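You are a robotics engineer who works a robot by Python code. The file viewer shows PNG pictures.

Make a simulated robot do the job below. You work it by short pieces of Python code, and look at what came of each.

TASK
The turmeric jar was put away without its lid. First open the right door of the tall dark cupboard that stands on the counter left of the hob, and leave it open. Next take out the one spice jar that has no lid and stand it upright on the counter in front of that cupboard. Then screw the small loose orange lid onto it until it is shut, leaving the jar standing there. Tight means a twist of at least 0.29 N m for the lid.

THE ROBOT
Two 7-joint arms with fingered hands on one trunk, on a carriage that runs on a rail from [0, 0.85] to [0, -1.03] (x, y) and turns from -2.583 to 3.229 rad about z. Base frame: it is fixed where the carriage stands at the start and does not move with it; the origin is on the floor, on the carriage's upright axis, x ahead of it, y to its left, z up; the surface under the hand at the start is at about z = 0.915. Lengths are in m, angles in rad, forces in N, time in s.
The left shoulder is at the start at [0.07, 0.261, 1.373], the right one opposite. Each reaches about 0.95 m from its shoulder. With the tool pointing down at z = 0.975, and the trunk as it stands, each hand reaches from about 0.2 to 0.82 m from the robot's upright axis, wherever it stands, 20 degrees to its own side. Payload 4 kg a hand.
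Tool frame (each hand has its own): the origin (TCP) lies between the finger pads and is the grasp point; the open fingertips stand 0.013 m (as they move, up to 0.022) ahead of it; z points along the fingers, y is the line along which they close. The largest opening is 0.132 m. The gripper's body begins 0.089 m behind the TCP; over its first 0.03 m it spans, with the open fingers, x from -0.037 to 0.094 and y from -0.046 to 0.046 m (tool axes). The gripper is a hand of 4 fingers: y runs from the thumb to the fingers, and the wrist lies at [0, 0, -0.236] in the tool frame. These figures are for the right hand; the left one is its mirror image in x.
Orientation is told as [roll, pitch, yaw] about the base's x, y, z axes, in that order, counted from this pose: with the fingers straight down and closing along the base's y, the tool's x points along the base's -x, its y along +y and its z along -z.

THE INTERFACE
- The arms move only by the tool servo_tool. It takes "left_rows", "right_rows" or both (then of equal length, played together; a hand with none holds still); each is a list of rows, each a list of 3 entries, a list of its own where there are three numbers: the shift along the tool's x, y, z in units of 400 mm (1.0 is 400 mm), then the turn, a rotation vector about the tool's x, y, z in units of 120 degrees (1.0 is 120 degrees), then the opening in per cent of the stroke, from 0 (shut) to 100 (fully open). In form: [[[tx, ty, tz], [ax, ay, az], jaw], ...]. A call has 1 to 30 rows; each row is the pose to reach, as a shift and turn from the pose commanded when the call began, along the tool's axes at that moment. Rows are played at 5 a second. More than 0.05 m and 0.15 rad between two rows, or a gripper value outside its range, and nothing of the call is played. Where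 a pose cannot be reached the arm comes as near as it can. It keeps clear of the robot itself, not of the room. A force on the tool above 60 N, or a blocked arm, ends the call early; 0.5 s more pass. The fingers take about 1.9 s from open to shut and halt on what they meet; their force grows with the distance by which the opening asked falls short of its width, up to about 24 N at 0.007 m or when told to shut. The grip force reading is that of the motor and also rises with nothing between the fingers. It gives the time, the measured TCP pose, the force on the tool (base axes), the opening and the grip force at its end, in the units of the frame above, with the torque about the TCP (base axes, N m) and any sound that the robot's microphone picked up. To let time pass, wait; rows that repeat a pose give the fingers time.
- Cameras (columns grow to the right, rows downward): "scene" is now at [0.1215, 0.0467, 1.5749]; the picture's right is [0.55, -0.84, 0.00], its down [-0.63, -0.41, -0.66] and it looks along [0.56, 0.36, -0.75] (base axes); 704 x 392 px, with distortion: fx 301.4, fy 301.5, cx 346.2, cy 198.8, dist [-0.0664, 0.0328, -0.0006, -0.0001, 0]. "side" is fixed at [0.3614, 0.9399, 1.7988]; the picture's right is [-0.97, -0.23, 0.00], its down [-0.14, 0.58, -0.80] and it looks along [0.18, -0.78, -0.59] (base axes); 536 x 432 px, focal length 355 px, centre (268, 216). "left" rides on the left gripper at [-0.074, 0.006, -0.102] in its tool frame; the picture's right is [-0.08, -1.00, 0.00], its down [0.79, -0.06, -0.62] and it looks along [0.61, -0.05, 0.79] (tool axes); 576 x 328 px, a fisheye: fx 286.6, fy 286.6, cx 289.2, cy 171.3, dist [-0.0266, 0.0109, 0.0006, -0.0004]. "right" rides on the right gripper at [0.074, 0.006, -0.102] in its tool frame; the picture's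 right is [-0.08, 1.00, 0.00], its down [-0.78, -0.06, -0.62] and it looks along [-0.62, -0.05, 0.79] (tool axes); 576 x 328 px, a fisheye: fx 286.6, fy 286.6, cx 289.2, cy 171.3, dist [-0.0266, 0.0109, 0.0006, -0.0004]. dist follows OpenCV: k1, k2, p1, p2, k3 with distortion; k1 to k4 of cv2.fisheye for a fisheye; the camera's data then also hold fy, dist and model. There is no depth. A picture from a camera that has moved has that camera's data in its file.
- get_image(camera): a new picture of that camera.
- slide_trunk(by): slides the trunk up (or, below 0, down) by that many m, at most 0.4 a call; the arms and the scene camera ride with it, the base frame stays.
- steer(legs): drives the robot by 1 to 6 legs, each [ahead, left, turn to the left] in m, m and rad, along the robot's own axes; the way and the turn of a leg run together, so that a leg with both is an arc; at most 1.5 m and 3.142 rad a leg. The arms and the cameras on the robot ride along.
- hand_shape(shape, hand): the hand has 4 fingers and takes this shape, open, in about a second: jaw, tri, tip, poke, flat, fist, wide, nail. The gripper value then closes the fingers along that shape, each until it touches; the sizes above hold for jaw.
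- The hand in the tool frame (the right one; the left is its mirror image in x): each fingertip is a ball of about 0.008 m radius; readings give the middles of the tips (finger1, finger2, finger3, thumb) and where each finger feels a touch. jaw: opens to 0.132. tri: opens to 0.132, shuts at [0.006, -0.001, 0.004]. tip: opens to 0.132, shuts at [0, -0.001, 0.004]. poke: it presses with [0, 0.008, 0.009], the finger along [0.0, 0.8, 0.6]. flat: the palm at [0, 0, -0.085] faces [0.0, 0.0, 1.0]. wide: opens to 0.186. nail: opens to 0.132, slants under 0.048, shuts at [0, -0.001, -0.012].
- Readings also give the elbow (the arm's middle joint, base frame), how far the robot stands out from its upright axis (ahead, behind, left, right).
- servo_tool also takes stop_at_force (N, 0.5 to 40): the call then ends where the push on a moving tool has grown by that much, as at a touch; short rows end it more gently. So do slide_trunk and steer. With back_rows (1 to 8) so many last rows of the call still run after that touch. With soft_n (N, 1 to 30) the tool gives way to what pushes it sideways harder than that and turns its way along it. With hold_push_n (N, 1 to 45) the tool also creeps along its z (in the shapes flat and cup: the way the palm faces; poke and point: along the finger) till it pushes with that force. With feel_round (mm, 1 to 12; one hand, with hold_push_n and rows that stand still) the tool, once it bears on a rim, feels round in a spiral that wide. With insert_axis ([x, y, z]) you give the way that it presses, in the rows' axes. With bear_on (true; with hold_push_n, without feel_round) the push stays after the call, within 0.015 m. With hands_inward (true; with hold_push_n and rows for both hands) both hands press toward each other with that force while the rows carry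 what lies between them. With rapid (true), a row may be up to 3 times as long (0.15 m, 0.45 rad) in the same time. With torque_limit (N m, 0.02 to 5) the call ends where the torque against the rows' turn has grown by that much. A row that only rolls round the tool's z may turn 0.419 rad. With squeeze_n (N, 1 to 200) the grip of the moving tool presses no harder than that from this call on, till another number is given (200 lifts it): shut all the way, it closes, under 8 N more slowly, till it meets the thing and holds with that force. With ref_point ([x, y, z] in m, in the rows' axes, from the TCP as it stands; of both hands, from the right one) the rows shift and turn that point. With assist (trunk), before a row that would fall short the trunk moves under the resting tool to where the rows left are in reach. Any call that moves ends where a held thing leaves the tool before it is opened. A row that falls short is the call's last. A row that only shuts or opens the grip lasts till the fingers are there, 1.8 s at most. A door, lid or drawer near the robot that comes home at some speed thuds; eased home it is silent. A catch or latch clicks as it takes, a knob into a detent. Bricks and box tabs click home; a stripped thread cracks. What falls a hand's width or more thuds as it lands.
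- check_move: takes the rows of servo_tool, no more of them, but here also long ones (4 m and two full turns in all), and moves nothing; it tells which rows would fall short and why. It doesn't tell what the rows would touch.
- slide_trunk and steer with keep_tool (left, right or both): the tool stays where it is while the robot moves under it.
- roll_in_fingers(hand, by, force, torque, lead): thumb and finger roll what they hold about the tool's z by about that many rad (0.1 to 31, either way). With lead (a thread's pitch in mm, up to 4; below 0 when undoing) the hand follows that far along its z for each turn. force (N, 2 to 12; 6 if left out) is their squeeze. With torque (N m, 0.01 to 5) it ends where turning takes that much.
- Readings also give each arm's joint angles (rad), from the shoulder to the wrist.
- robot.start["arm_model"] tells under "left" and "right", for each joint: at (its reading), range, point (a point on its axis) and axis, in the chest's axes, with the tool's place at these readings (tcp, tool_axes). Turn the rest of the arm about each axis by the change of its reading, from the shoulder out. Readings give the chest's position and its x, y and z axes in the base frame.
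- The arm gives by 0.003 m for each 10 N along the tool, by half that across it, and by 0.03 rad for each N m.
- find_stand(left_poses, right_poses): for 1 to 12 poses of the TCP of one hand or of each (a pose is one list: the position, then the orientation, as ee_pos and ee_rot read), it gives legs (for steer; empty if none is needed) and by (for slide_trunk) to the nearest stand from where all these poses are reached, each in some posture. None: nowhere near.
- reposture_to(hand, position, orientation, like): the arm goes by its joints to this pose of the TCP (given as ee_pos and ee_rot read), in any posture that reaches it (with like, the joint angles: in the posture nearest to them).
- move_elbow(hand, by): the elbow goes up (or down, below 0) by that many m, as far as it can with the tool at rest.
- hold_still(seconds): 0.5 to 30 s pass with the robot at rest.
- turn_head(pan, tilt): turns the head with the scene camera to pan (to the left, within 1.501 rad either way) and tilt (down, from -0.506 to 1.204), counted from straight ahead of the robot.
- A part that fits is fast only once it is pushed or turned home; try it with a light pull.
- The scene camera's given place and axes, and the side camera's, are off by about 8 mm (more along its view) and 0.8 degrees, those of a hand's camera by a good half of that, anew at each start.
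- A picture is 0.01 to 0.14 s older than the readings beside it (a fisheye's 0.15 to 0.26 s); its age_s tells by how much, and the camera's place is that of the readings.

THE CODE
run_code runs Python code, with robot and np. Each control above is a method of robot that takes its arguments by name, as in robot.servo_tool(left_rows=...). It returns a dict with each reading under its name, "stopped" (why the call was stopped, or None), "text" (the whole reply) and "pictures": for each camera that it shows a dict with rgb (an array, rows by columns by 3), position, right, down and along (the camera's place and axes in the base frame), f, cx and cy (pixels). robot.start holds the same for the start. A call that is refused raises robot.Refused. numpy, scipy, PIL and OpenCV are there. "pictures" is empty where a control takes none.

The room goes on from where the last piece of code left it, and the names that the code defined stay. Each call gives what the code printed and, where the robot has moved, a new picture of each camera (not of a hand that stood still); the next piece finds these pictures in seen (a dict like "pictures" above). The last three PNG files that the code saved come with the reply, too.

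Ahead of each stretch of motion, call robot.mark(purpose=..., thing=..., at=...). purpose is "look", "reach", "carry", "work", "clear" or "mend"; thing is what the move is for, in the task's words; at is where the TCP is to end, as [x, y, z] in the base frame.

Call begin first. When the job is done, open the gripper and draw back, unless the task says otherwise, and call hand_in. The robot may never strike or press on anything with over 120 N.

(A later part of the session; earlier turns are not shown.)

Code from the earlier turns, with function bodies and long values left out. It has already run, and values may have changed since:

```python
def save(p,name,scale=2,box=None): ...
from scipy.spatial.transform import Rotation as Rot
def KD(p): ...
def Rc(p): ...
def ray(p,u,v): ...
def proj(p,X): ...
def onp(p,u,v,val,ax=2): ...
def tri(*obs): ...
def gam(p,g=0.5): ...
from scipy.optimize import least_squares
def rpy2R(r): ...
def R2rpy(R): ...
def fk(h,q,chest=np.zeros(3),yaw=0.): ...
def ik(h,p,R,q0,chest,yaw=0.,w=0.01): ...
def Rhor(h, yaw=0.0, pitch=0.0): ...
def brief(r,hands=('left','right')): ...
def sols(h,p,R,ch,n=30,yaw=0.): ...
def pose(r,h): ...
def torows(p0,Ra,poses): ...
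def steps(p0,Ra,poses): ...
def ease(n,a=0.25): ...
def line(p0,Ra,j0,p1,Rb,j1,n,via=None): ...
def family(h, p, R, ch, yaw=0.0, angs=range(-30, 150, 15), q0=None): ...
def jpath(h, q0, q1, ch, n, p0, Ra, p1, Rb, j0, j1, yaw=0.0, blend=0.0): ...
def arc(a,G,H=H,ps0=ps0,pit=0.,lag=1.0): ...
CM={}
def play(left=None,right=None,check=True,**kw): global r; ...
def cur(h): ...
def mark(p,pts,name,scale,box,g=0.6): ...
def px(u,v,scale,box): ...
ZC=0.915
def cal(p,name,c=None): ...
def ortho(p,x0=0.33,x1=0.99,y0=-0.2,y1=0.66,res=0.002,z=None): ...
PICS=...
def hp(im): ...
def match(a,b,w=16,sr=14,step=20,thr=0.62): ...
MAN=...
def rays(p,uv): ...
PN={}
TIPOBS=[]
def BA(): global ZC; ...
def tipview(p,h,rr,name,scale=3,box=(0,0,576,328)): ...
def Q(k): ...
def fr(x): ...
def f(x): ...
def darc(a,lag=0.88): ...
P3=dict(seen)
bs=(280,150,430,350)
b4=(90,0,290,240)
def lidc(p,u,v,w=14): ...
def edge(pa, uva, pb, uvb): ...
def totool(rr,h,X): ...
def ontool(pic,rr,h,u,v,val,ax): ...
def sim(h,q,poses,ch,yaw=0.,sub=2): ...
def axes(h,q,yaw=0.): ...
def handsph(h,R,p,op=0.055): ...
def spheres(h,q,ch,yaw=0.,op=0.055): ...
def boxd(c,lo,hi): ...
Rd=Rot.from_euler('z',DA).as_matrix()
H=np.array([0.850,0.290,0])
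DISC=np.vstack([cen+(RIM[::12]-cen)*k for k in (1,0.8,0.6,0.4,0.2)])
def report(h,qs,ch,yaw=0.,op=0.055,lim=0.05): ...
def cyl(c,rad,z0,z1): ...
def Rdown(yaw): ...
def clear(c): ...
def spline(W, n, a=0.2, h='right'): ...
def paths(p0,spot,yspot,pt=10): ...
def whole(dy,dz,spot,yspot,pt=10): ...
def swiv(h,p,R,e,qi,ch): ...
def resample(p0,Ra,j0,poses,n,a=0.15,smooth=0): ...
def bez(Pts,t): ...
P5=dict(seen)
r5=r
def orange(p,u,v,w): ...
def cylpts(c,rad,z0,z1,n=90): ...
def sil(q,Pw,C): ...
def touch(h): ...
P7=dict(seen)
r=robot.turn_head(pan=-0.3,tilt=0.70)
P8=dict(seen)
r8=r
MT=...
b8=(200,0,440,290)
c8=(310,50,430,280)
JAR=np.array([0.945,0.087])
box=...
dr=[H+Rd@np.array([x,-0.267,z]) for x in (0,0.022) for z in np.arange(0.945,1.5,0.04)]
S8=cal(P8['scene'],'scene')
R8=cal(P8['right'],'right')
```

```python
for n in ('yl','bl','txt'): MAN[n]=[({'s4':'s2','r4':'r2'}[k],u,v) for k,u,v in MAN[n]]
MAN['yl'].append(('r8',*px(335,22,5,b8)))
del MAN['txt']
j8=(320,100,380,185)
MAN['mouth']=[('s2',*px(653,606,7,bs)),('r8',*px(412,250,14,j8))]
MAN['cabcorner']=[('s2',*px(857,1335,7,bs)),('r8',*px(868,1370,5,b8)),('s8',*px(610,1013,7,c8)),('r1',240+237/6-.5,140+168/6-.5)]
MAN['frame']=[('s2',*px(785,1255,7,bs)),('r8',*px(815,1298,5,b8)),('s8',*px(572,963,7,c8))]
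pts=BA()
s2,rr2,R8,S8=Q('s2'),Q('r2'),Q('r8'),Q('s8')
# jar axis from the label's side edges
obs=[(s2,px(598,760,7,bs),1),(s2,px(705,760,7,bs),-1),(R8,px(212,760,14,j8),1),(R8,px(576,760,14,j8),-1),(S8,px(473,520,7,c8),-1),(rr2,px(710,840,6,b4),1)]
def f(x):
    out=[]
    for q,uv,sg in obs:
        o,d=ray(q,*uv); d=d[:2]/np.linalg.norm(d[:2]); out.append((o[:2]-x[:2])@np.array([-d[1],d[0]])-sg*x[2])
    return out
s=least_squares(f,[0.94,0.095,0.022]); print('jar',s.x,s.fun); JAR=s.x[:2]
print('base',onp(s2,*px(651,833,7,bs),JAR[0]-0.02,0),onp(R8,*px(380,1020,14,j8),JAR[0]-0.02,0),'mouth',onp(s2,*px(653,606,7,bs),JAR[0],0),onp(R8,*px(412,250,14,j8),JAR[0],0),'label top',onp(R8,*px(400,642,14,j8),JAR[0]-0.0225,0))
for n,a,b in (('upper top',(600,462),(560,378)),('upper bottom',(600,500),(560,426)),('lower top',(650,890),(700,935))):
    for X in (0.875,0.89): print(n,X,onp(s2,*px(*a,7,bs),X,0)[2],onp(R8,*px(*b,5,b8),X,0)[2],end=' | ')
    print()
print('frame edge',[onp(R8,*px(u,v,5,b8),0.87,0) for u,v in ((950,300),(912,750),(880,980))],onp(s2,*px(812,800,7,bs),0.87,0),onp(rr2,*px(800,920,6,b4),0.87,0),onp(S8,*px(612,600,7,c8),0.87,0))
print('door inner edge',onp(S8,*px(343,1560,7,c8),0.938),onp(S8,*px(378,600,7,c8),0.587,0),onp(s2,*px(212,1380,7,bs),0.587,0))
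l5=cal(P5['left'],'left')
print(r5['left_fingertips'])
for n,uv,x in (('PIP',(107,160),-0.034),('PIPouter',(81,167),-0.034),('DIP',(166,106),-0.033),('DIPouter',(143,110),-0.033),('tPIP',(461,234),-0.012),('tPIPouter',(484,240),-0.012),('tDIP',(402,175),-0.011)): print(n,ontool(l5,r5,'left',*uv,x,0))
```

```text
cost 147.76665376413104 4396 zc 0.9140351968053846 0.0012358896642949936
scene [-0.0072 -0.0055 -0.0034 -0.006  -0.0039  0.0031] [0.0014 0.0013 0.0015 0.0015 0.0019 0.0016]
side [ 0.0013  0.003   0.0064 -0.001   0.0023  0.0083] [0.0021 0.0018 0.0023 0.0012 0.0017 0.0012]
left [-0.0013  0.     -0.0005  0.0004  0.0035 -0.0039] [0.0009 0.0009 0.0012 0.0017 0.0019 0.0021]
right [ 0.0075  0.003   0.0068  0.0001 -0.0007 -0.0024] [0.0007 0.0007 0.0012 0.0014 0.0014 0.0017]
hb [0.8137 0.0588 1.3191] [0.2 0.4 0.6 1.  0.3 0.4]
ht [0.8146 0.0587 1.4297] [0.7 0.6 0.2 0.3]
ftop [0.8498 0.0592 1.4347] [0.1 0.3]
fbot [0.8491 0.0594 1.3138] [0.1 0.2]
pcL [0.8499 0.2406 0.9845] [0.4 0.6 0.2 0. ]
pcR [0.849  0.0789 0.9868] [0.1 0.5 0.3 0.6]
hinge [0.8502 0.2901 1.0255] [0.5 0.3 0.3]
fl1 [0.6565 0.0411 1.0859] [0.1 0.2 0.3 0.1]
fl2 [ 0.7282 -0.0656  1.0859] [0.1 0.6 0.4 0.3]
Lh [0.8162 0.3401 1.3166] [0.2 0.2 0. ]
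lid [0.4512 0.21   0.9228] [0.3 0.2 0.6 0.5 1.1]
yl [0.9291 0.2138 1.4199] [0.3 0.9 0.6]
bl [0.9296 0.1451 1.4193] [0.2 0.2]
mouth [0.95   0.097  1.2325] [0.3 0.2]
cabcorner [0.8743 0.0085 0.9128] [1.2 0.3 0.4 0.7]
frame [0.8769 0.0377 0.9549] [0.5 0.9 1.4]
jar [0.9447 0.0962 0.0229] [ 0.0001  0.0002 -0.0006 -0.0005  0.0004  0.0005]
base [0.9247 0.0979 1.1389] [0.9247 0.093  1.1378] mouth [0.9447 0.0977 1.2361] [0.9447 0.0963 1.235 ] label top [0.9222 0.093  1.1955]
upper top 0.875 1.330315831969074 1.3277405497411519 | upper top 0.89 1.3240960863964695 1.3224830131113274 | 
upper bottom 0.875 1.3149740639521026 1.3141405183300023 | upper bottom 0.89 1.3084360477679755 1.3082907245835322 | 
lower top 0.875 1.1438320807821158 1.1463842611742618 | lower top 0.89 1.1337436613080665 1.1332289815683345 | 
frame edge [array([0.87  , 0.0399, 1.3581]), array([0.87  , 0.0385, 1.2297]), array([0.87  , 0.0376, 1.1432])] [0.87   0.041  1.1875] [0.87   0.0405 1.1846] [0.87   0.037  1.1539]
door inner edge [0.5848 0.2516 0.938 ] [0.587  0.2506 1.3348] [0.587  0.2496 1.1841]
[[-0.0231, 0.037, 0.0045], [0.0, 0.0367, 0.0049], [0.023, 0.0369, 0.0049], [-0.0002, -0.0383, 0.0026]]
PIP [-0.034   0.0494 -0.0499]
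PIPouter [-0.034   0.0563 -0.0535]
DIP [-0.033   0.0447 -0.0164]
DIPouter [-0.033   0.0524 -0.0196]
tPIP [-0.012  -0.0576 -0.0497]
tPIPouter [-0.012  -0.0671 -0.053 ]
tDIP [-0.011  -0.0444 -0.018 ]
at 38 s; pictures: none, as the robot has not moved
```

```python
def handsph(h,R,p,op=0.055):
    sg=1 if h=='right' else -1; s=[]
    ty=op/2+0.008; py=0.050+(ty-0.037)*0.4
    for x in (-0.023,0,0.023):
        s+=[([x,ty,0.005],0.0085,'tip'),([x,ty+0.008,-0.0165],0.0095,'dip'),([x,py,-0.05],0.0115,'pip'),([x,py-0.012,-0.07],0.011,'prox')]
    s+=[([0,-ty,0.004],0.009,'ttip'),([0,-ty-0.007,-0.018],0.011,'tdip'),([0,-py-0.007,-0.05],0.0125,'tpip')]
    s+=[([0,0,-0.105],0.044,'palm'),([0,0,-0.15],0.032,'neck'),([0.085*sg,0.006,-0.107],0.021,'cam'),([-0.036*sg,0,-0.1],0.012,'plate')]
    return [(p+R@np.array(c),rad,n) for c,rad,n in s]
DA=np.radians(-84.6); Rd=Rot.from_euler('z',DA).as_matrix(); H=np.array([0.850,0.291,0])
def clear(c):
    cd=Rd.T@(c-H)
    return {'door':boxd(cd,[0,-0.267,0.93],[0.02,0,2.2]),'handle':boxd(cd,[-0.042,-0.24,1.305],[0,-0.222,1.44]),
      'potlid':np.linalg.norm(DISC-c,axis=1).min()-0.007,'counter':boxd(c,[0.33,-3,0],[1.0,0.66,0.9145]),
      'plate':boxd(c,[0.37,-0.40,0],[0.66,-0.085,0.965]),
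      'frameR':min(boxd(c,[0.87,0.005,0.9],[0.892,0.040,2.2]),boxd(c,[0.87,0.005,0.9],[1.0,0.03,2.2])),
      'cupL':boxd(c,[0.85,0.27,0.9],[1,0.6,2.2]),'shelfU':boxd(c,[0.88,0,1.31],[1,0.3,1.33]),'shelfL':boxd(c,[0.88,0,1.12],[1,0.3,1.139])}
ch=np.array(r['chest position']); qr=np.array(r['right_joint angles']); pr,Rr=cur('right'); pt=10
Rj=Rhor('right',np.radians(-16),np.radians(pt)); JG=np.array([JAR[0],JAR[1],1.180])-0.003*Rj[:,2]+0.001*Rj[:,1]
A=spline([[*pr,18,0,100],[0.72,0.098,1.325,7,5,62],[0.80,0.108,1.24,-1,pt,48],[0.865,0.107,1.186,-8,pt,45]],12,0.25)
A2=spline([[0.865,0.107,1.186,-8,pt,45],[0.91,0.102,1.181,-14,pt,45],[*JG,-16,pt,45]],7,0.3)
print(steps(pr,Rr,A))
o=sim('right',qr,A+A2,ch); qs=[x[0] for x in o]; print(qs[-1],max(x[1] for x in o)); report('right',qs,ch,op=0.06,lim=0.05)
print(robot.check_move(right_rows=torows(pr,Rr,A+A2))['text'])
robot.mark(purpose='reach',thing='spice jar that has no lid',at=list(JG))
play(right=A)
```

```text
[0.0325 0.0594]
[ 1.0282  0.3034 -0.9088  0.7861 -0.4729 -0.6132  2.9992] 1.866859492299524e-05
   {'frameR/hand': (0.009, 'pip', 18), 'shelfU/hand': (0.017, 'cam', 18), 'shelfL/hand': (0.01, 'tip', 18), 'door/arm': (0.028, 'wrist1', 15), 'potlid/arm': (0.023, 'fore', 18)}
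every row is in reach
right fingertips at the last pose, as now bent (base frame): [[0.93, 0.021, 1.203], [0.926, 0.022, 1.18], [0.922, 0.023, 1.157], [0.966, 0.165, 1.18]]
t 40.7 stopped None
right pos [0.8648, 0.1059, 1.1856] rot [0.005, 1.4, 3.009] F [-1.2, -0.2, 0.1] T [0.0, 0.0, 0.0] open 0.0591 gf 0.0
   q [0.754, 0.428, -0.665, 1.323, -0.328, -0.698, 2.63] elbow [0.328, 0.042, 1.1353]
base [-0.0013, 0.4436, -0.003] chest [-0.0, 0.438, 1.3698]
["right joints allow a turn about the tool's z of: [1.571, -6.283]"]
at 41 s; pictures: scene, right, side
```

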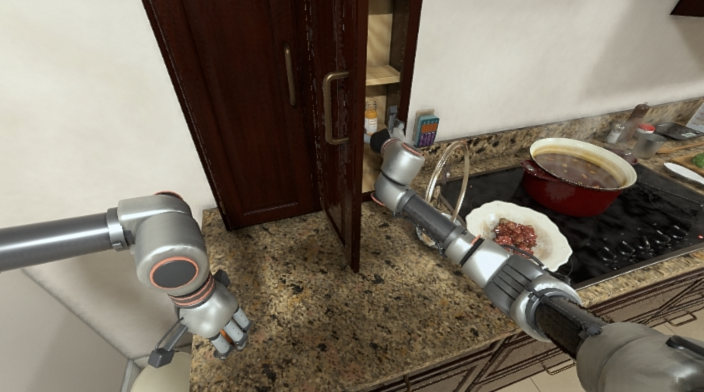

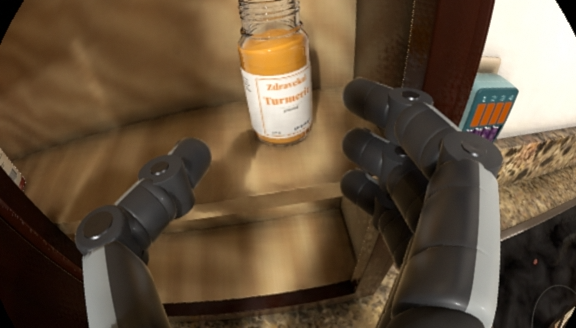

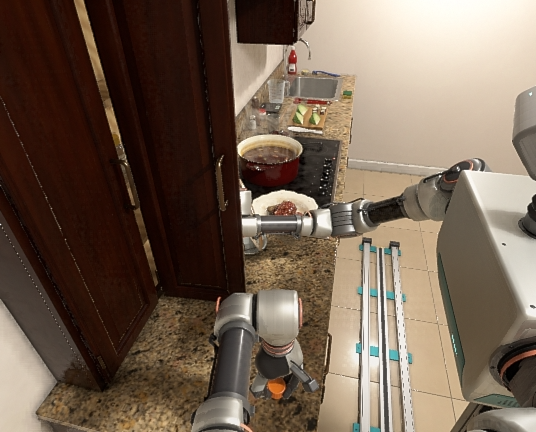

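```python
P9=dict(seen); r9=r
q=cal(P9['right'],'right')
box=[[0.872,0.039,z] for z in np.arange(1.1,1.25,0.01)]+[[0.884,y,1.138] for y in np.arange(0.04,0.2,0.01)]
mark(q,np.vstack([cylpts(JAR,0.0229,1.139,1.195,30),cylpts(JAR,0.017,1.222,1.236,20),box]),'a.png',5,(170,0,500,230),0.7)
tipview(P9['right'],'right',r,'b.png',5,(140,60,440,240))
```

```text
at 41 s; pictures: a.png, b.png
```

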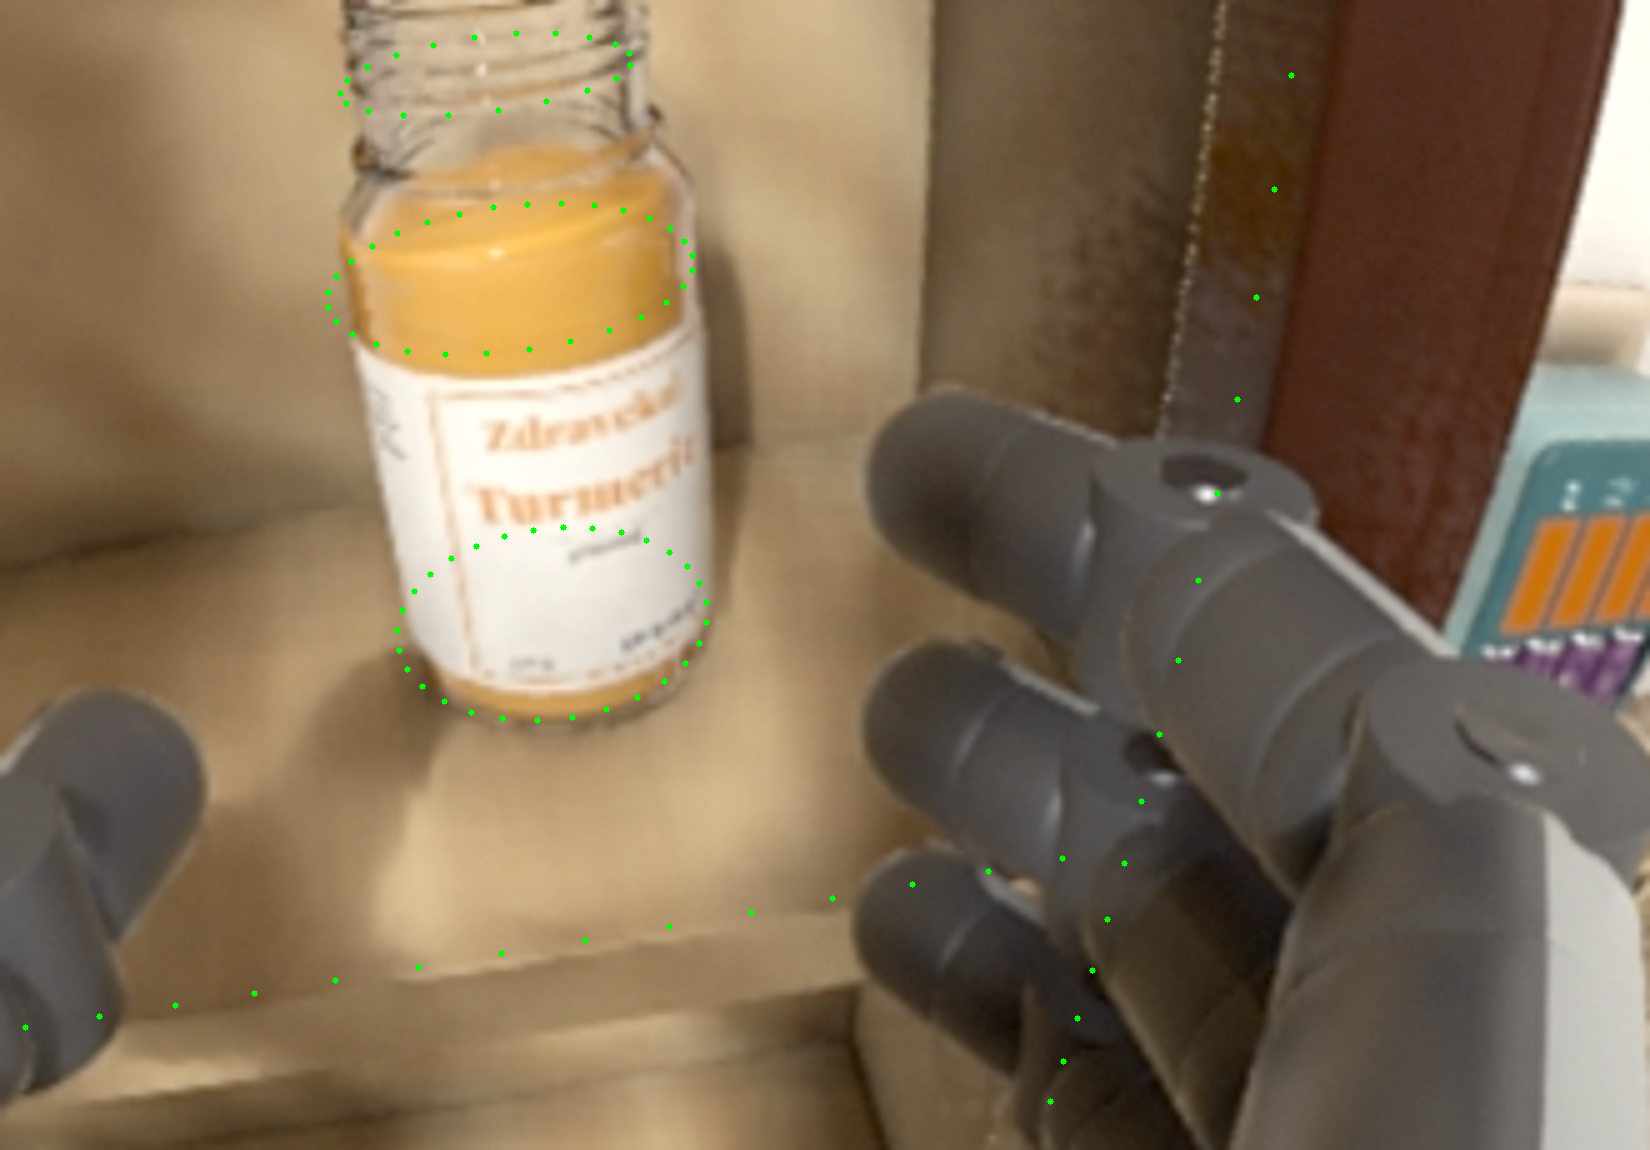

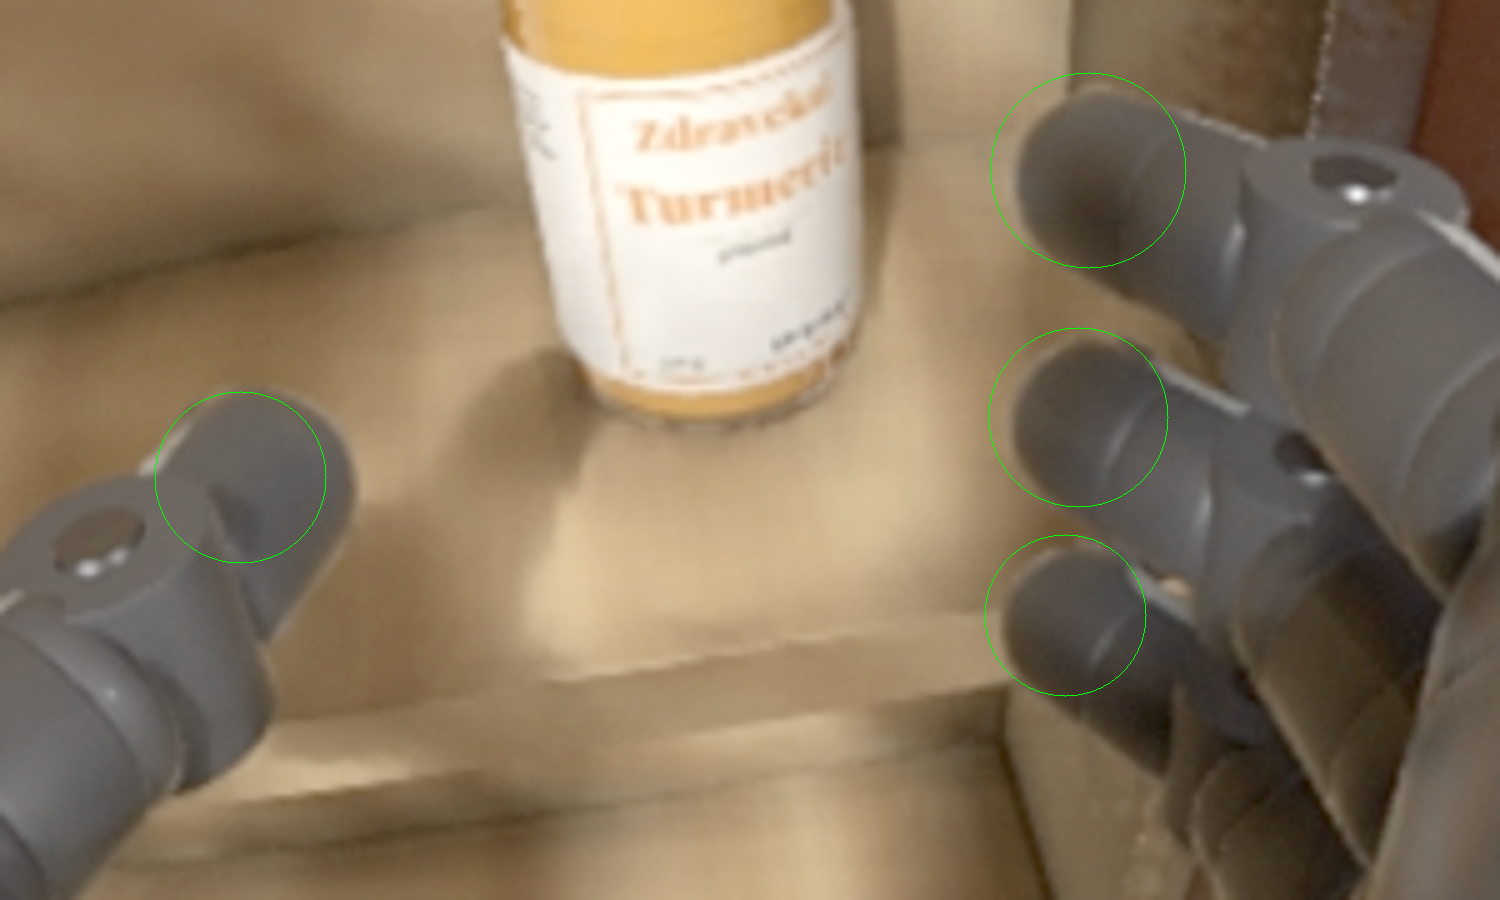

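```python
play(right=A2+[(A2[-1][0],A2[-1][1],0)]); touch('right')
```

```text
t 43.9 stopped None
right pos [0.9417, 0.0937, 1.181] rot [0.013, 1.398, 2.872] F [1.0, -0.1, 0.3] T [-0.01, 0.01, 0.02] open 0.0375 gf 24.1
   q [0.951, 0.168, -0.506, 0.754, -0.656, -0.529, 2.759] elbow [0.3849, 0.1357, 1.1787]
base [-0.0013, 0.4436, -0.003] chest [-0.0, 0.4381, 1.3696]
["right joints allow a turn about the tool's z of: [4.189, -6.283]"]
['right_fingertips: [[0.0235, 0.0229, 0.005], [0.0001, 0.0237, 0.0045], [-0.0238, 0.0247, 0.004], [-0.0003, -0.031, 0.0031]]', 'right_touch: [[0.0236, 0.0168, 0.004], [-0.0002, 0.0186, 0.0044], [-0.0229, 0.019, 0.0061], [0.0002, -0.0242, 0.0026]]']
at 44 s; pictures: scene, right, side
```

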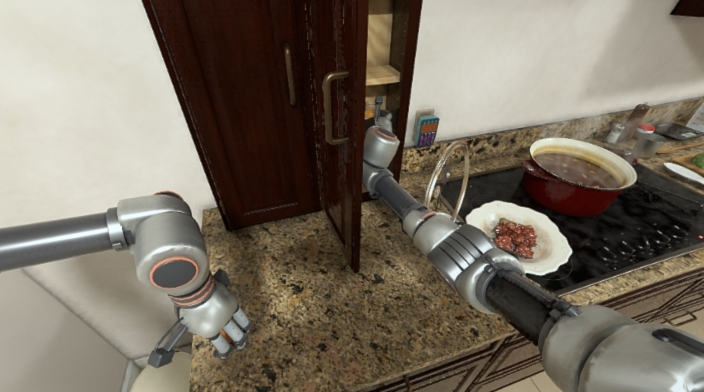

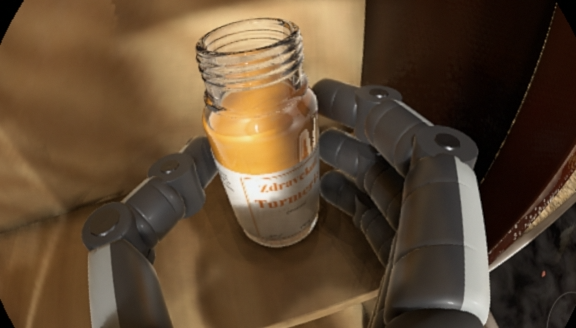

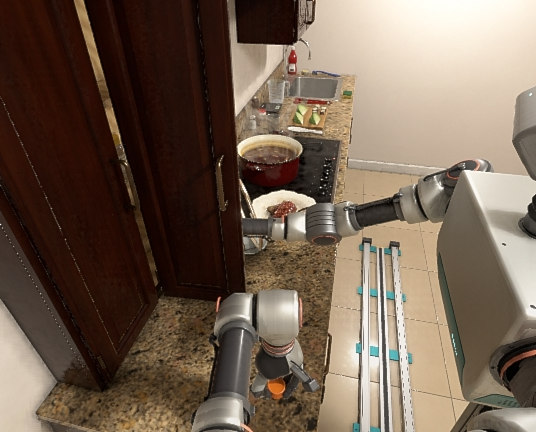

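```python
P10=dict(seen); r10=r
print('pred at end of A',qs[11],'real',r9['right_joint angles'])
qr=np.array(r['right_joint angles']); pr,Rr=cur('right')
report('right',[np.array(r9['right_joint angles']),qr],ch,op=0.04,lim=0.05)
SP=np.array([0.48,0.36]); ZG=ZC+(JG[2]-1.138)
for ysp in (15,22,30):
    B=spline([[*pr,-16,pt,0],[JG[0]-0.004,JG[1],1.189,-16,pt,0],[0.91,0.100,1.193,-13,pt,0],[0.86,0.104,1.20,-5,pt,0],[0.79,0.112,1.235,3,pt,0],[0.66,0.13,1.26,11,pt,0],[0.52,0.17,1.19,(11+ysp)/2,pt,0],[SP[0],SP[1]-0.04,1.04,ysp,pt,0],[SP[0],SP[1],ZG+0.015,ysp,pt,0]],30,0.25)
    print(steps(pr,Rr,B))
    o=sim('right',qr,B,ch); qs=[x[0] for x in o]; print(ysp,qs[-1],max(x[1] for x in o),fk('right',qs[-1],ch)[2][3]); report('right',qs,ch,op=0.04,lim=0.05)
    print(robot.check_move(right_rows=torows(pr,Rr,B))['text'].split('\n')[0])
for q in qs[::3]: print(q,fk('right',q,ch)[2][3],[s[0] for s in spheres('right',q,ch) if s[2]=='wrist1'][0])
```

```text
pred at end of A [ 0.8463  0.5388 -0.892   1.3284 -0.3095 -0.7311  2.8446] real [0.754, 0.428, -0.665, 1.323, -0.328, -0.698, 2.63]
   {'frameR/hand': (0.009, 'pip', 1), 'shelfU/hand': (0.018, 'cam', 1), 'shelfL/hand': (0.01, 'tip', 1), 'door/arm': (0.023, 'wrist1', 1), 'potlid/arm': (0.035, 'fore', 0)}
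[0.0353 0.0688]
15 [-0.4219  0.0143 -0.4366  1.8628 -1.2778 -0.1776  2.7076] 1.9472459656422865e-05 [-0.0567  0.1849  1.018 ]
   {'potlid/hand': (0.042, 'pip', 10), 'counter/hand': (0.025, 'tip', 29), 'frameR/hand': (0.012, 'pip', 0), 'shelfU/hand': (0.015, 'cam', 0), 'shelfL/hand': (0.016, 'tip', 0), 'door/arm': (0.014, 'wrist1', 2), 'potlid/arm': (0.041, 'wrist', 5)}
every row is in reach
[0.0353 0.0688]
22 [-0.391   0.1107 -0.4986  1.9169 -0.8569 -0.1749  2.3484] 1.9472459656422865e-05 [-0.0463  0.1507  1.0153]
   {'potlid/hand': (0.043, 'pip', 10), 'counter/hand': (0.025, 'tip', 29), 'frameR/hand': (0.012, 'pip', 0), 'shelfU/hand': (0.015, 'cam', 0), 'shelfL/hand': (0.016, 'tip', 0), 'door/arm': (0.014, 'wrist1', 2), 'potlid/arm': (0.041, 'wrist', 5)}
every row is in reach
[0.0353 0.0688]
30 [-0.3244  0.2714 -0.5751  1.958  -0.5766 -0.1768  2.1977] 1.9472459656422865e-05 [-0.0209  0.0935  1.0167]
   {'potlid/hand': (0.043, 'pip', 10), 'counter/hand': (0.025, 'tip', 29), 'frameR/hand': (0.012, 'pip', 0), 'shelfU/hand': (0.015, 'cam', 0), 'shelfL/hand': (0.016, 'tip', 0), 'door/arm': (0.014, 'wrist1', 2), 'potlid/arm': (0.041, 'wrist', 5)}
every row is in reach
[ 0.9467  0.1685 -0.5064  0.7921 -0.6179 -0.5573  2.7176] [0.3862 0.1294 1.1759] [0.7126 0.1905 1.1669]
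[ 0.8109  0.284  -0.5357  1.1516 -0.3889 -0.661   2.5293] [0.3511 0.0879 1.1398] [0.6657 0.1862 1.1804]
[ 0.6745  0.5368 -0.5959  1.6088 -0.0793 -0.7425  2.4073] [0.2959 0.0015 1.1288] [0.579  0.1544 1.2103]
[ 0.5486  0.7401 -0.5713  1.9787  0.059  -0.8291  2.411 ] [ 0.242  -0.0618  1.1389] [0.4884 0.1358 1.2408]
[ 0.3485  0.8974 -0.4854  2.2732  0.0778 -0.8518  2.4682] [ 0.1794 -0.1052  1.15  ] [0.3984 0.1246 1.2469]
[-0.0554  0.9455 -0.3248  2.4689 -0.0655 -0.7279  2.4977] [ 0.0872 -0.1193  1.1422] [0.3084 0.1195 1.2071]
[-0.2537  0.8495 -0.3416  2.474  -0.2118 -0.5806  2.4362] [ 0.0349 -0.0959  1.1164] [0.2678 0.1372 1.1569]
[-0.2674  0.6764 -0.5167  2.3703 -0.3556 -0.4776  2.3386] [ 0.017  -0.0442  1.0729] [0.2508 0.1901 1.0984]
[-0.2843  0.4659 -0.6069  2.1765 -0.486  -0.3498  2.2618] [-0.0009  0.0255  1.0352] [0.2453 0.2484 1.0341]
[-0.3151  0.3179 -0.5888  2.013  -0.5583 -0.2228  2.2154] [-0.0166  0.077   1.0199] [0.2447 0.2795 0.9878]
at 44 s; pictures: scene, side
```

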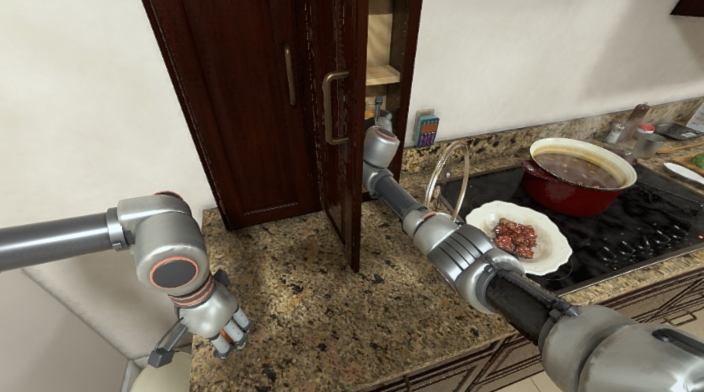

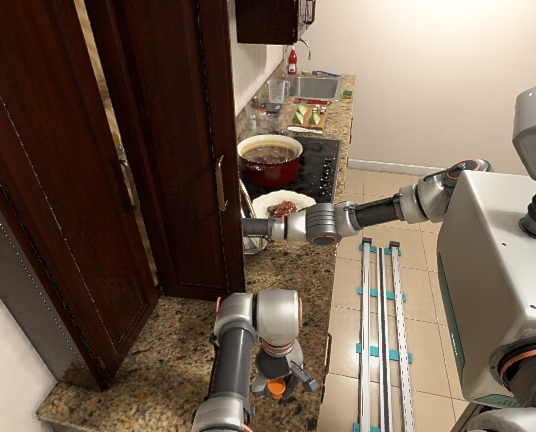

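```python
ysp=22
B=spline([[*pr,-16,pt,0],[JG[0]-0.003,JG[1],1.189,-15,pt,0],[0.91,0.099,1.193,-10,pt,0],[0.86,0.102,1.20,-2,pt,0],[0.79,0.112,1.235,4,pt,0],[0.66,0.13,1.26,11,pt,0],[0.52,0.17,1.19,(11+ysp)/2,pt,0],[SP[0],SP[1]-0.04,1.04,ysp,pt,0],[SP[0],SP[1],ZG+0.012,ysp,pt,0]],30,0.3)
print(steps(pr,Rr,B),B[0][0],B[1][0])
o=sim('right',qr,B,ch); report('right',[x[0] for x in o],ch,op=0.04,lim=0.05)
robot.mark(purpose='carry',thing='spice jar that has no lid',at=[SP[0],SP[1],ZG])
play(right=B); touch('right')
```

```text
[0.0371 0.0631] [0.9396 0.0961 1.1877] [0.933  0.0965 1.1907]
   {'potlid/hand': (0.042, 'pip', 10), 'counter/hand': (0.022, 'tip', 29), 'frameR/hand': (0.011, 'pip', 2), 'shelfU/hand': (0.015, 'cam', 0), 'shelfL/hand': (0.017, 'tip', 0), 'door/arm': (0.019, 'wrist1', 0), 'potlid/arm': (0.031, 'wrist', 5)}
t 50.4 stopped None
right pos [0.4822, 0.3596, 0.9682] rot [0.005, 1.391, -2.756] F [-0.1, -0.2, -1.9] T [0.01, -0.04, 0.0] open 0.036 gf 24.1
   q [-0.394, 0.098, -0.49, 1.913, -0.829, -0.173, 2.311] elbow [-0.049, 0.1547, 1.0152]
base [-0.0013, 0.4437, -0.003] chest [0.0002, 0.4381, 1.3697]
["right joints allow a turn about the tool's z of: [1.745, -6.283]"]
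['right_fingertips: [[0.0222, 0.0222, 0.0053], [0.0002, 0.0225, 0.0047], [-0.0223, 0.0238, 0.0049], [0.0, -0.0298, 0.0026]]', 'right_touch: [[0.0225, 0.0166, 0.0035], [0.0, 0.019, 0.0046], [-0.023, 0.0185, 0.0061], [-0.0002, -0.0234, 0.0003]]']
at 50 s; pictures: scene, right, side
```

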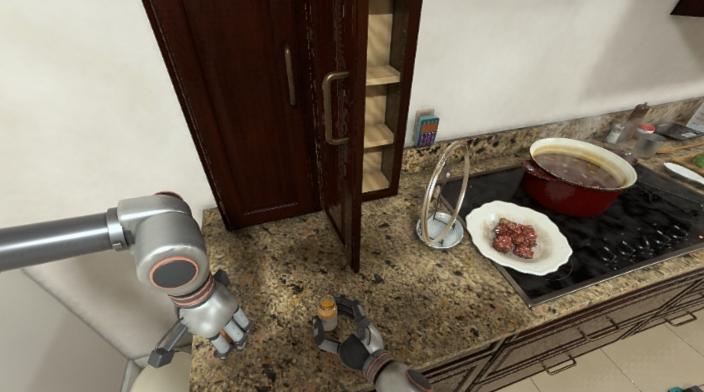

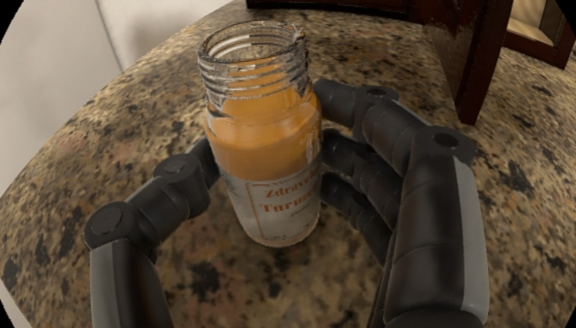

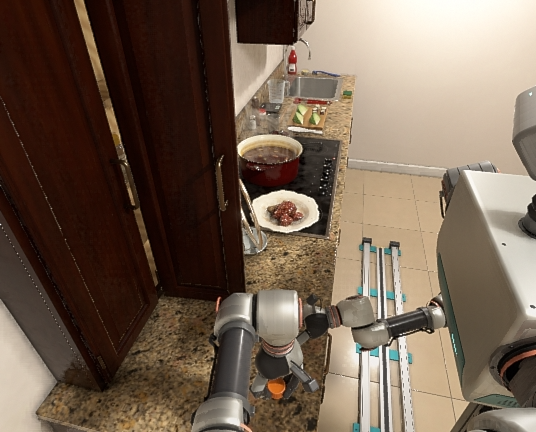

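```python
P11=dict(seen); r11=r
p0,Ra=cur('right')
L=[(p0-[0,0,d],Ra,0) for d in (0.004,0.008,0.0105,0.012,0.0135,0.015,0.0165,0.018)]
play(right=L,stop_at_force=3.5); touch('right')
pdown,Rdn=pose(r,'right'); print(pdown[2]-ZG)
if r['stopped'] or r['right_force'][2]>0:
    robot.mark(purpose='clear',thing='spice jar that has no lid',at=list(pdown))
    r=robot.servo_tool(right_rows=[[[0,0,0],[0,0,0],43]]); brief(r,['right']); touch('right')
```

```text
t 51.7 stopped stopped in row 4 (right hand): the force on the tool changed by as much as was asked; the commanded pose now lies on the row's line, as far along as the tool got
right pos [0.4821, 0.3597, 0.9611] rot [0.007, 1.389, -2.756] F [0.3, -1.5, 1.7] T [-0.03, 0.03, 0.04] open 0.036 gf 24.0
   q [-0.398, 0.079, -0.475, 1.888, -0.831, -0.145, 2.299] elbow [-0.0494, 0.1645, 1.018]
base [-0.0013, 0.4436, -0.003] chest [-0.0001, 0.4381, 1.3697]
["right joints allow a turn about the tool's z of: [1.745, -6.283]", "stopped in row 4 (right hand): the force on the tool changed by as much as was asked; the commanded pose now lies on the row's line, as far along as the tool got"]
['right_fingertips: [[0.0222, 0.0222, 0.0053], [0.0002, 0.0225, 0.0047], [-0.0223, 0.0238, 0.0049], [-0.0004, -0.0285, 0.0029]]', 'right_touch: [[0.0232, 0.0163, 0.0022], [0.0003, 0.0192, 0.0036], [-0.0221, 0.0191, 0.0058], [-0.0007, -0.0229, 0.0011]]']
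0.004543858661614553
t 52.9 stopped None
right pos [0.4821, 0.3597, 0.9608] rot [0.004, 1.392, -2.758] F [0.0, 0.2, -0.1] T [0.03, 0.01, -0.02] open 0.0575 gf 0.1
   q [-0.398, 0.077, -0.473, 1.887, -0.831, -0.143, 2.299] elbow [-0.0495, 0.1628, 1.0175]
base [-0.0013, 0.4436, -0.003] chest [-0.0, 0.438, 1.3697]
['right_fingertips: [[0.0232, 0.0363, 0.0046], [0.0004, 0.0362, 0.005], [-0.0234, 0.036, 0.0052], [0.0005, -0.0394, 0.0025]]']
at 53 s; pictures: scene, right, side
```

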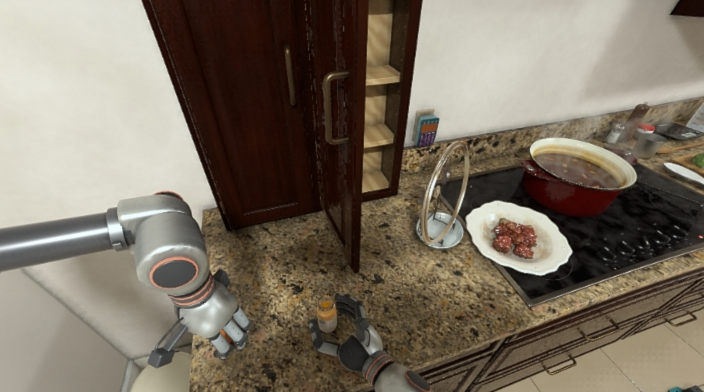

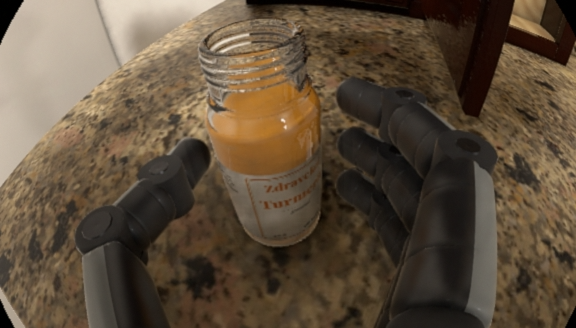

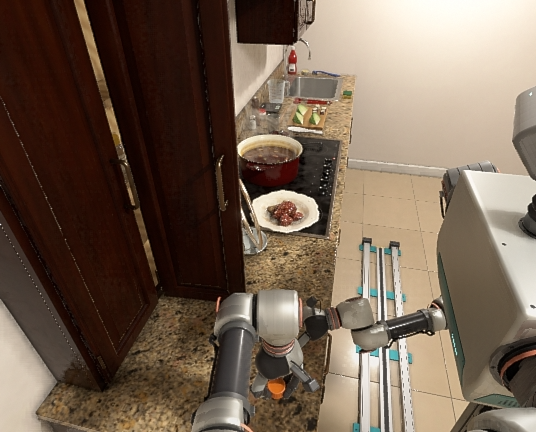

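```python
P12=dict(seen); r12=r
PICS['r12']=('right',P12['right']); PICS['s12']=('scene',P12['scene']); PICS['l8']=('left',P8['left']); PICS['l7']=('left',P7['left'])
for a,b in (('s0','r12'),('s8','r12'),('l8','r12'),('l7','r12'),('s0','l8'),('s0','l7'),('d0','l8'),('s0','s12')):
    m=match(a,b,w=12,sr=5,step=12 if 'r12' in b else 20,thr=0.68); print(a,b,len(m),np.median([x[4] for x in m],0)*2 if m else None); MT+=m
TIPOBS.clear()
pp,RR_=pose(r9,'right')
for t,(u,v) in zip(r9['right_fingertips'],[(1108,178),(1099,420),(1082,622),(268,474)]): TIPOBS.append(('r9',pp+RR_@np.array(t),*px(u,v,5,(140,60)),2.0))
PICS['r9']=('right',P9['right'])
pp,RR_=pose(r5,'left')
for t,(u,v) in zip(r5['left_fingertips'],[(243,238),(262,460),(280,646),(1050,522)]): TIPOBS.append(('l5',pp+RR_@np.array(t),*px(u,v,5,(160,60)),2.0))
pts=BA()
q=Q('r12'); pp,RR_=pose(r,'right'); J2=pp+0.003*RR_[:,2]-0.004*RR_[:,1]; print(J2)
jb=(180,0,360,260)
mark(q,np.vstack([cylpts(J2,0.0229,ZC+0.002,ZC+0.056,40),cylpts(J2,0.0165,ZC+0.0975,ZC+0.0975,30)]),'a.png',6,jb,0.6)
mark(Q('s12'),np.vstack([cylpts(J2,0.0229,ZC+0.002,ZC+0.056,14),cylpts(J2,0.0165,ZC+0.0975,ZC+0.0975,12)]),'b.png',14,(300,285,370,355),0.7)
```

```text
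s0 r12 136 [ 1.2626 -1.766 ]
s8 r12 116 [ 1.1397 -0.4288]
l8 r12 71 [0.5911 1.963 ]
l7 r12 85 [ 0.5448 -0.9869]
s0 l8 69 [ 1.0565 -3.4872]
s0 l7 81 [ 1.6229 -0.7694]
d0 l8 65 [ 0.1884 -2.9951]
s0 s12 127 [ 1.053  -1.1977]
cost 182.10916856404415 5936 zc 0.9159370046809445 0.0008446172103482091
scene [-0.007  -0.0062 -0.0044 -0.0059 -0.0044  0.0031] [0.0012 0.0011 0.0012 0.0014 0.0016 0.0013]
side [ 0.0013  0.0016  0.0059 -0.0012  0.0027  0.0078] [0.0017 0.0016 0.0015 0.0011 0.0014 0.001 ]
left [-0.0021  0.0001 -0.002   0.001   0.0041 -0.0017] [0.0005 0.0004 0.0008 0.0013 0.0014 0.0015]
right [ 0.006   0.0026  0.0055 -0.0001 -0.0004 -0.0018] [0.0005 0.0004 0.0009 0.0011 0.0012 0.0014]
hb [0.8126 0.0591 1.3205] [0.2 0.5 0.6 0.9 0.2 0.4]
ht [0.8134 0.0591 1.4311] [0.4 0.5 0.1 0.3]
ftop [0.8489 0.0599 1.436 ] [0.1 0.2]
fbot [0.8482 0.06   1.3153] [0.1 0.2]
pcL [0.849  0.2408 0.9862] [0.4 0.6 0.2 0. ]
pcR [0.848  0.0792 0.9885] [0.1 0.5 0.3 0.6]
hinge [0.8492 0.2902 1.0272] [0.5 0.3 0.3]
fl1 [0.6554 0.0414 1.0878] [0.1 0.2 0.3 0.1]
fl2 [ 0.727  -0.0652  1.0877] [0.1 0.6 0.4 0.3]
Lh [0.8155 0.3401 1.318 ] [0.2 0.2 0. ]
lid [0.4506 0.2101 0.9246] [0.3 0.2 0.6 0.5 1.1]
yl [0.9278 0.2141 1.4213] [0.3 0.9 0.6]
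bl [0.9283 0.1454 1.4207] [0.2 0.1]
mouth [0.9486 0.0973 1.2342] [0.3 0.1]
cabcorner [0.8732 0.009  0.9146] [1.2 0.2 0.4 0.7]
frame [0.8759 0.0381 0.9567] [0.5 0.9 1.4]
[0.4834 0.3645 0.9603]
at 53 s; pictures: a.png, b.png
```

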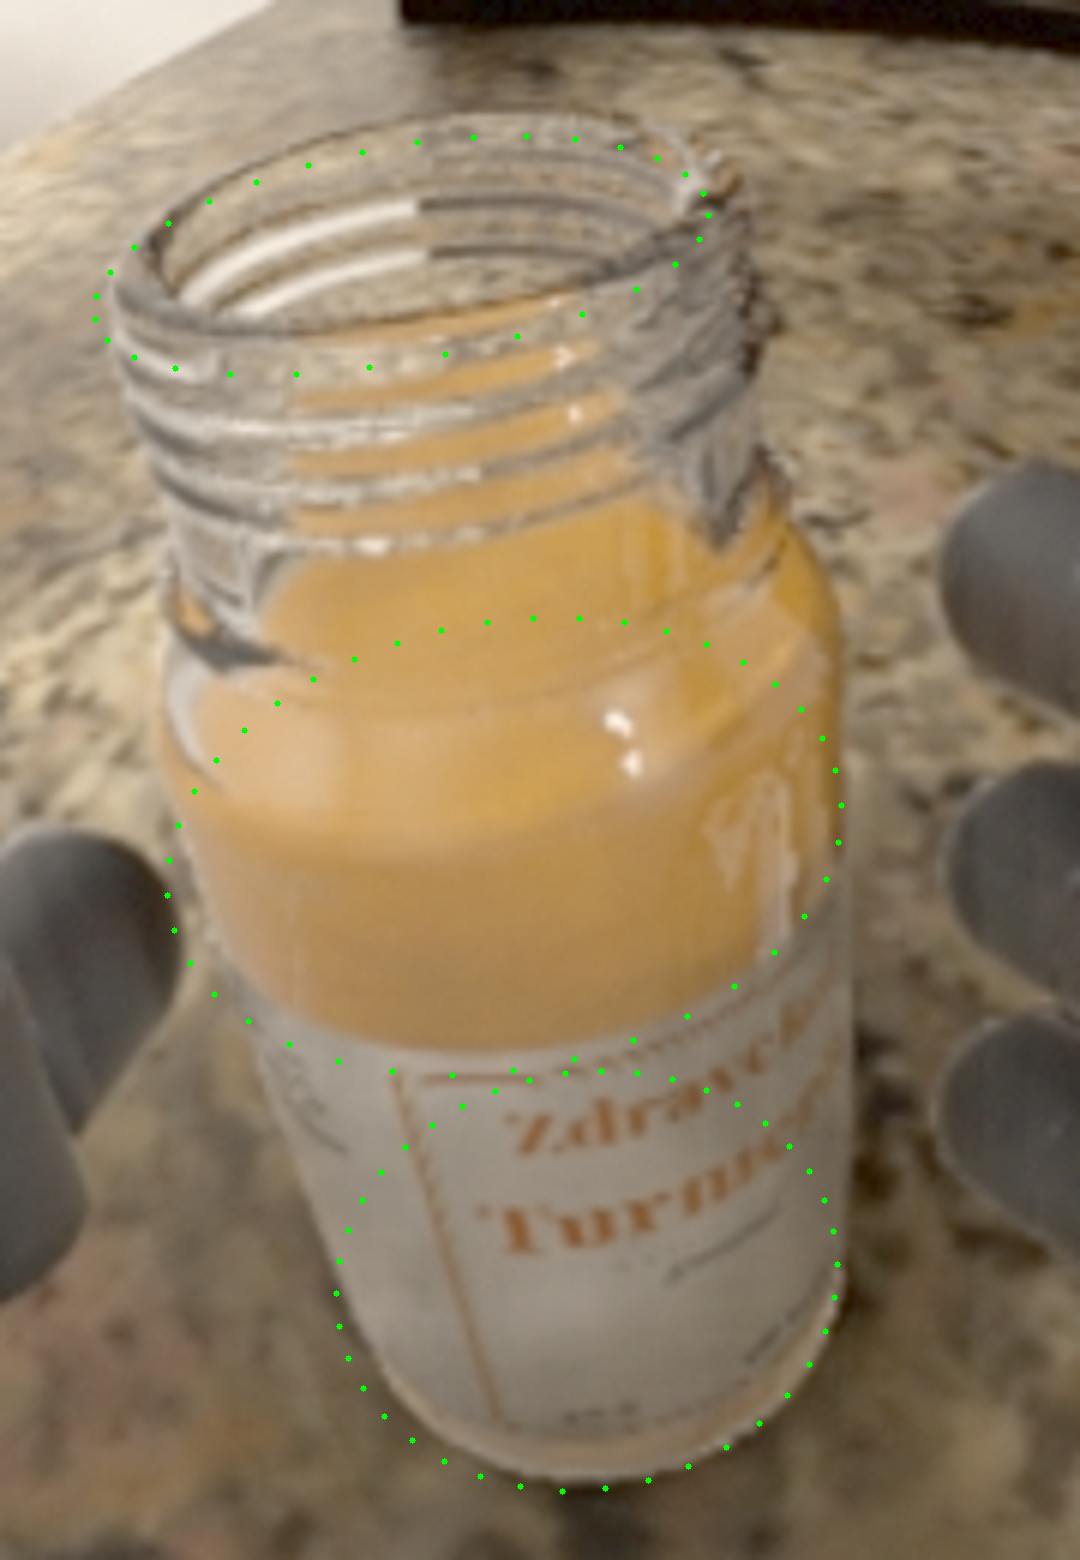

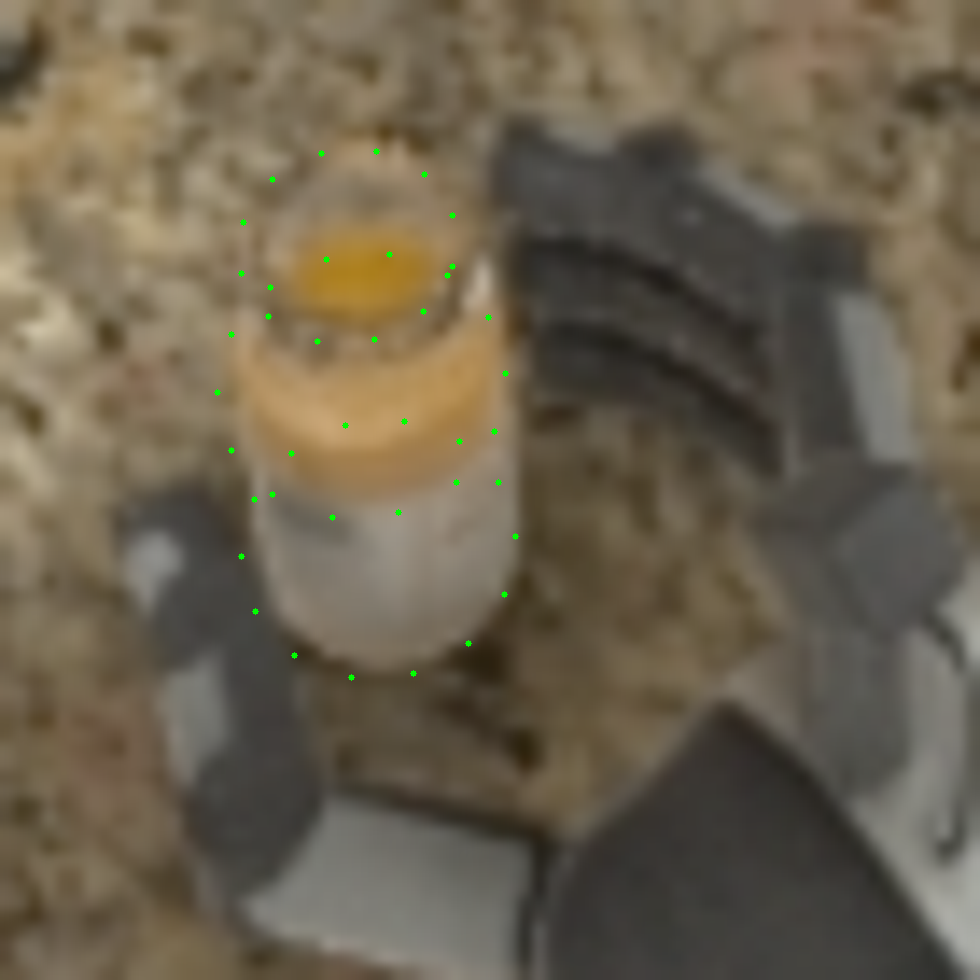

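```python
q=Q('r12')
body=np.array([px(u,v,6,jb) for u,v in [(170,780),(215,945),(290,1150),(345,1305),(846,680),(852,900),(853,1200)]])
base=np.array([px(u,v,6,jb) for u,v in [(560,1478),(450,1447),(700,1450),(810,1368)]])
mouth=np.array([px(u,v,6,jb) for u,v in [(530,112),(400,127),(270,168),(170,222),(112,290),(650,130),(718,178)]])
def f(x):
    c=x[:2]; return np.r_[sil(q,cylpts(c,x[2],ZC+0.003,ZC+0.075,180),np.vstack([body,base])),sil(q,cylpts(c,x[3],ZC+x[4]-0.001,ZC+x[4],180),mouth),(x[2]-0.0227)/0.0004]
s=least_squares(f,[J2[0],J2[1],0.0229,0.0165,0.098],diff_step=1e-3); print(s.x,s.fun); JX=s.x
print('scene mouth',onp(Q('s12'),*px(367,245,14,(300,285)),ZC+JX[4]))
# lid in the left hand
ql8=cal(P8['left'],'left'); pL,RL=pose(r8,'left')
lb=(235,95,355,215)
def lidpts(x,pL,RL,n=60):
    Rt=Rot.from_rotvec([x[3],x[4],0]).as_matrix(); P=cylpts([0,0],0.0192,-0.0075,0.009,n); P=np.vstack([P,cylpts([0,0],0.0178,-0.009,-0.009,n)[:n]])
    return pL+(P@Rt.T+x[:3])@RL.T
mark(ql8,lidpts(np.array([0.0005,-0.001,0.005,0,0]),pL,RL,30),'a.png',10,lb,0.8)
C=orange(P8['left'],295,160,55); keep=[c for c in C if (c[1]>140 and c[0]>300) or (c[1]>150) or c[0]>310]
s=least_squares(lambda x:np.r_[sil(ql8,lidpts(x,pL,RL),keep)-0.5,x[3]/0.01,x[4]/0.01],[0.0005,-0.001,0.005,0.001,0.001],x_scale=[.001,.001,.001,.03,.03],diff_step=0.1,loss='soft_l1'); print(s.x,np.std(s.fun)); LX=s.x
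mark(ql8,lidpts(LX,pL,RL,30),'b.png',10,lb,0.8)
```

```text
[0.4841 0.3634 0.0224 0.0163 0.0986] [ 2.5396 -0.0587 -0.3063 -0.7601  0.8519 -0.4787 -1.0963 -0.3793 -0.7338  0.4478 -0.1907 -1.0213 -0.4874  0.4946  0.8985 -0.9941 -0.2446  1.0802 -0.8144]
scene mouth [0.4818 0.3618 1.0145]
[ 0.0029 -0.0009  0.0048  0.      0.002 ] 0.9410603114830316
at 53 s; pictures: a.png, b.png
```

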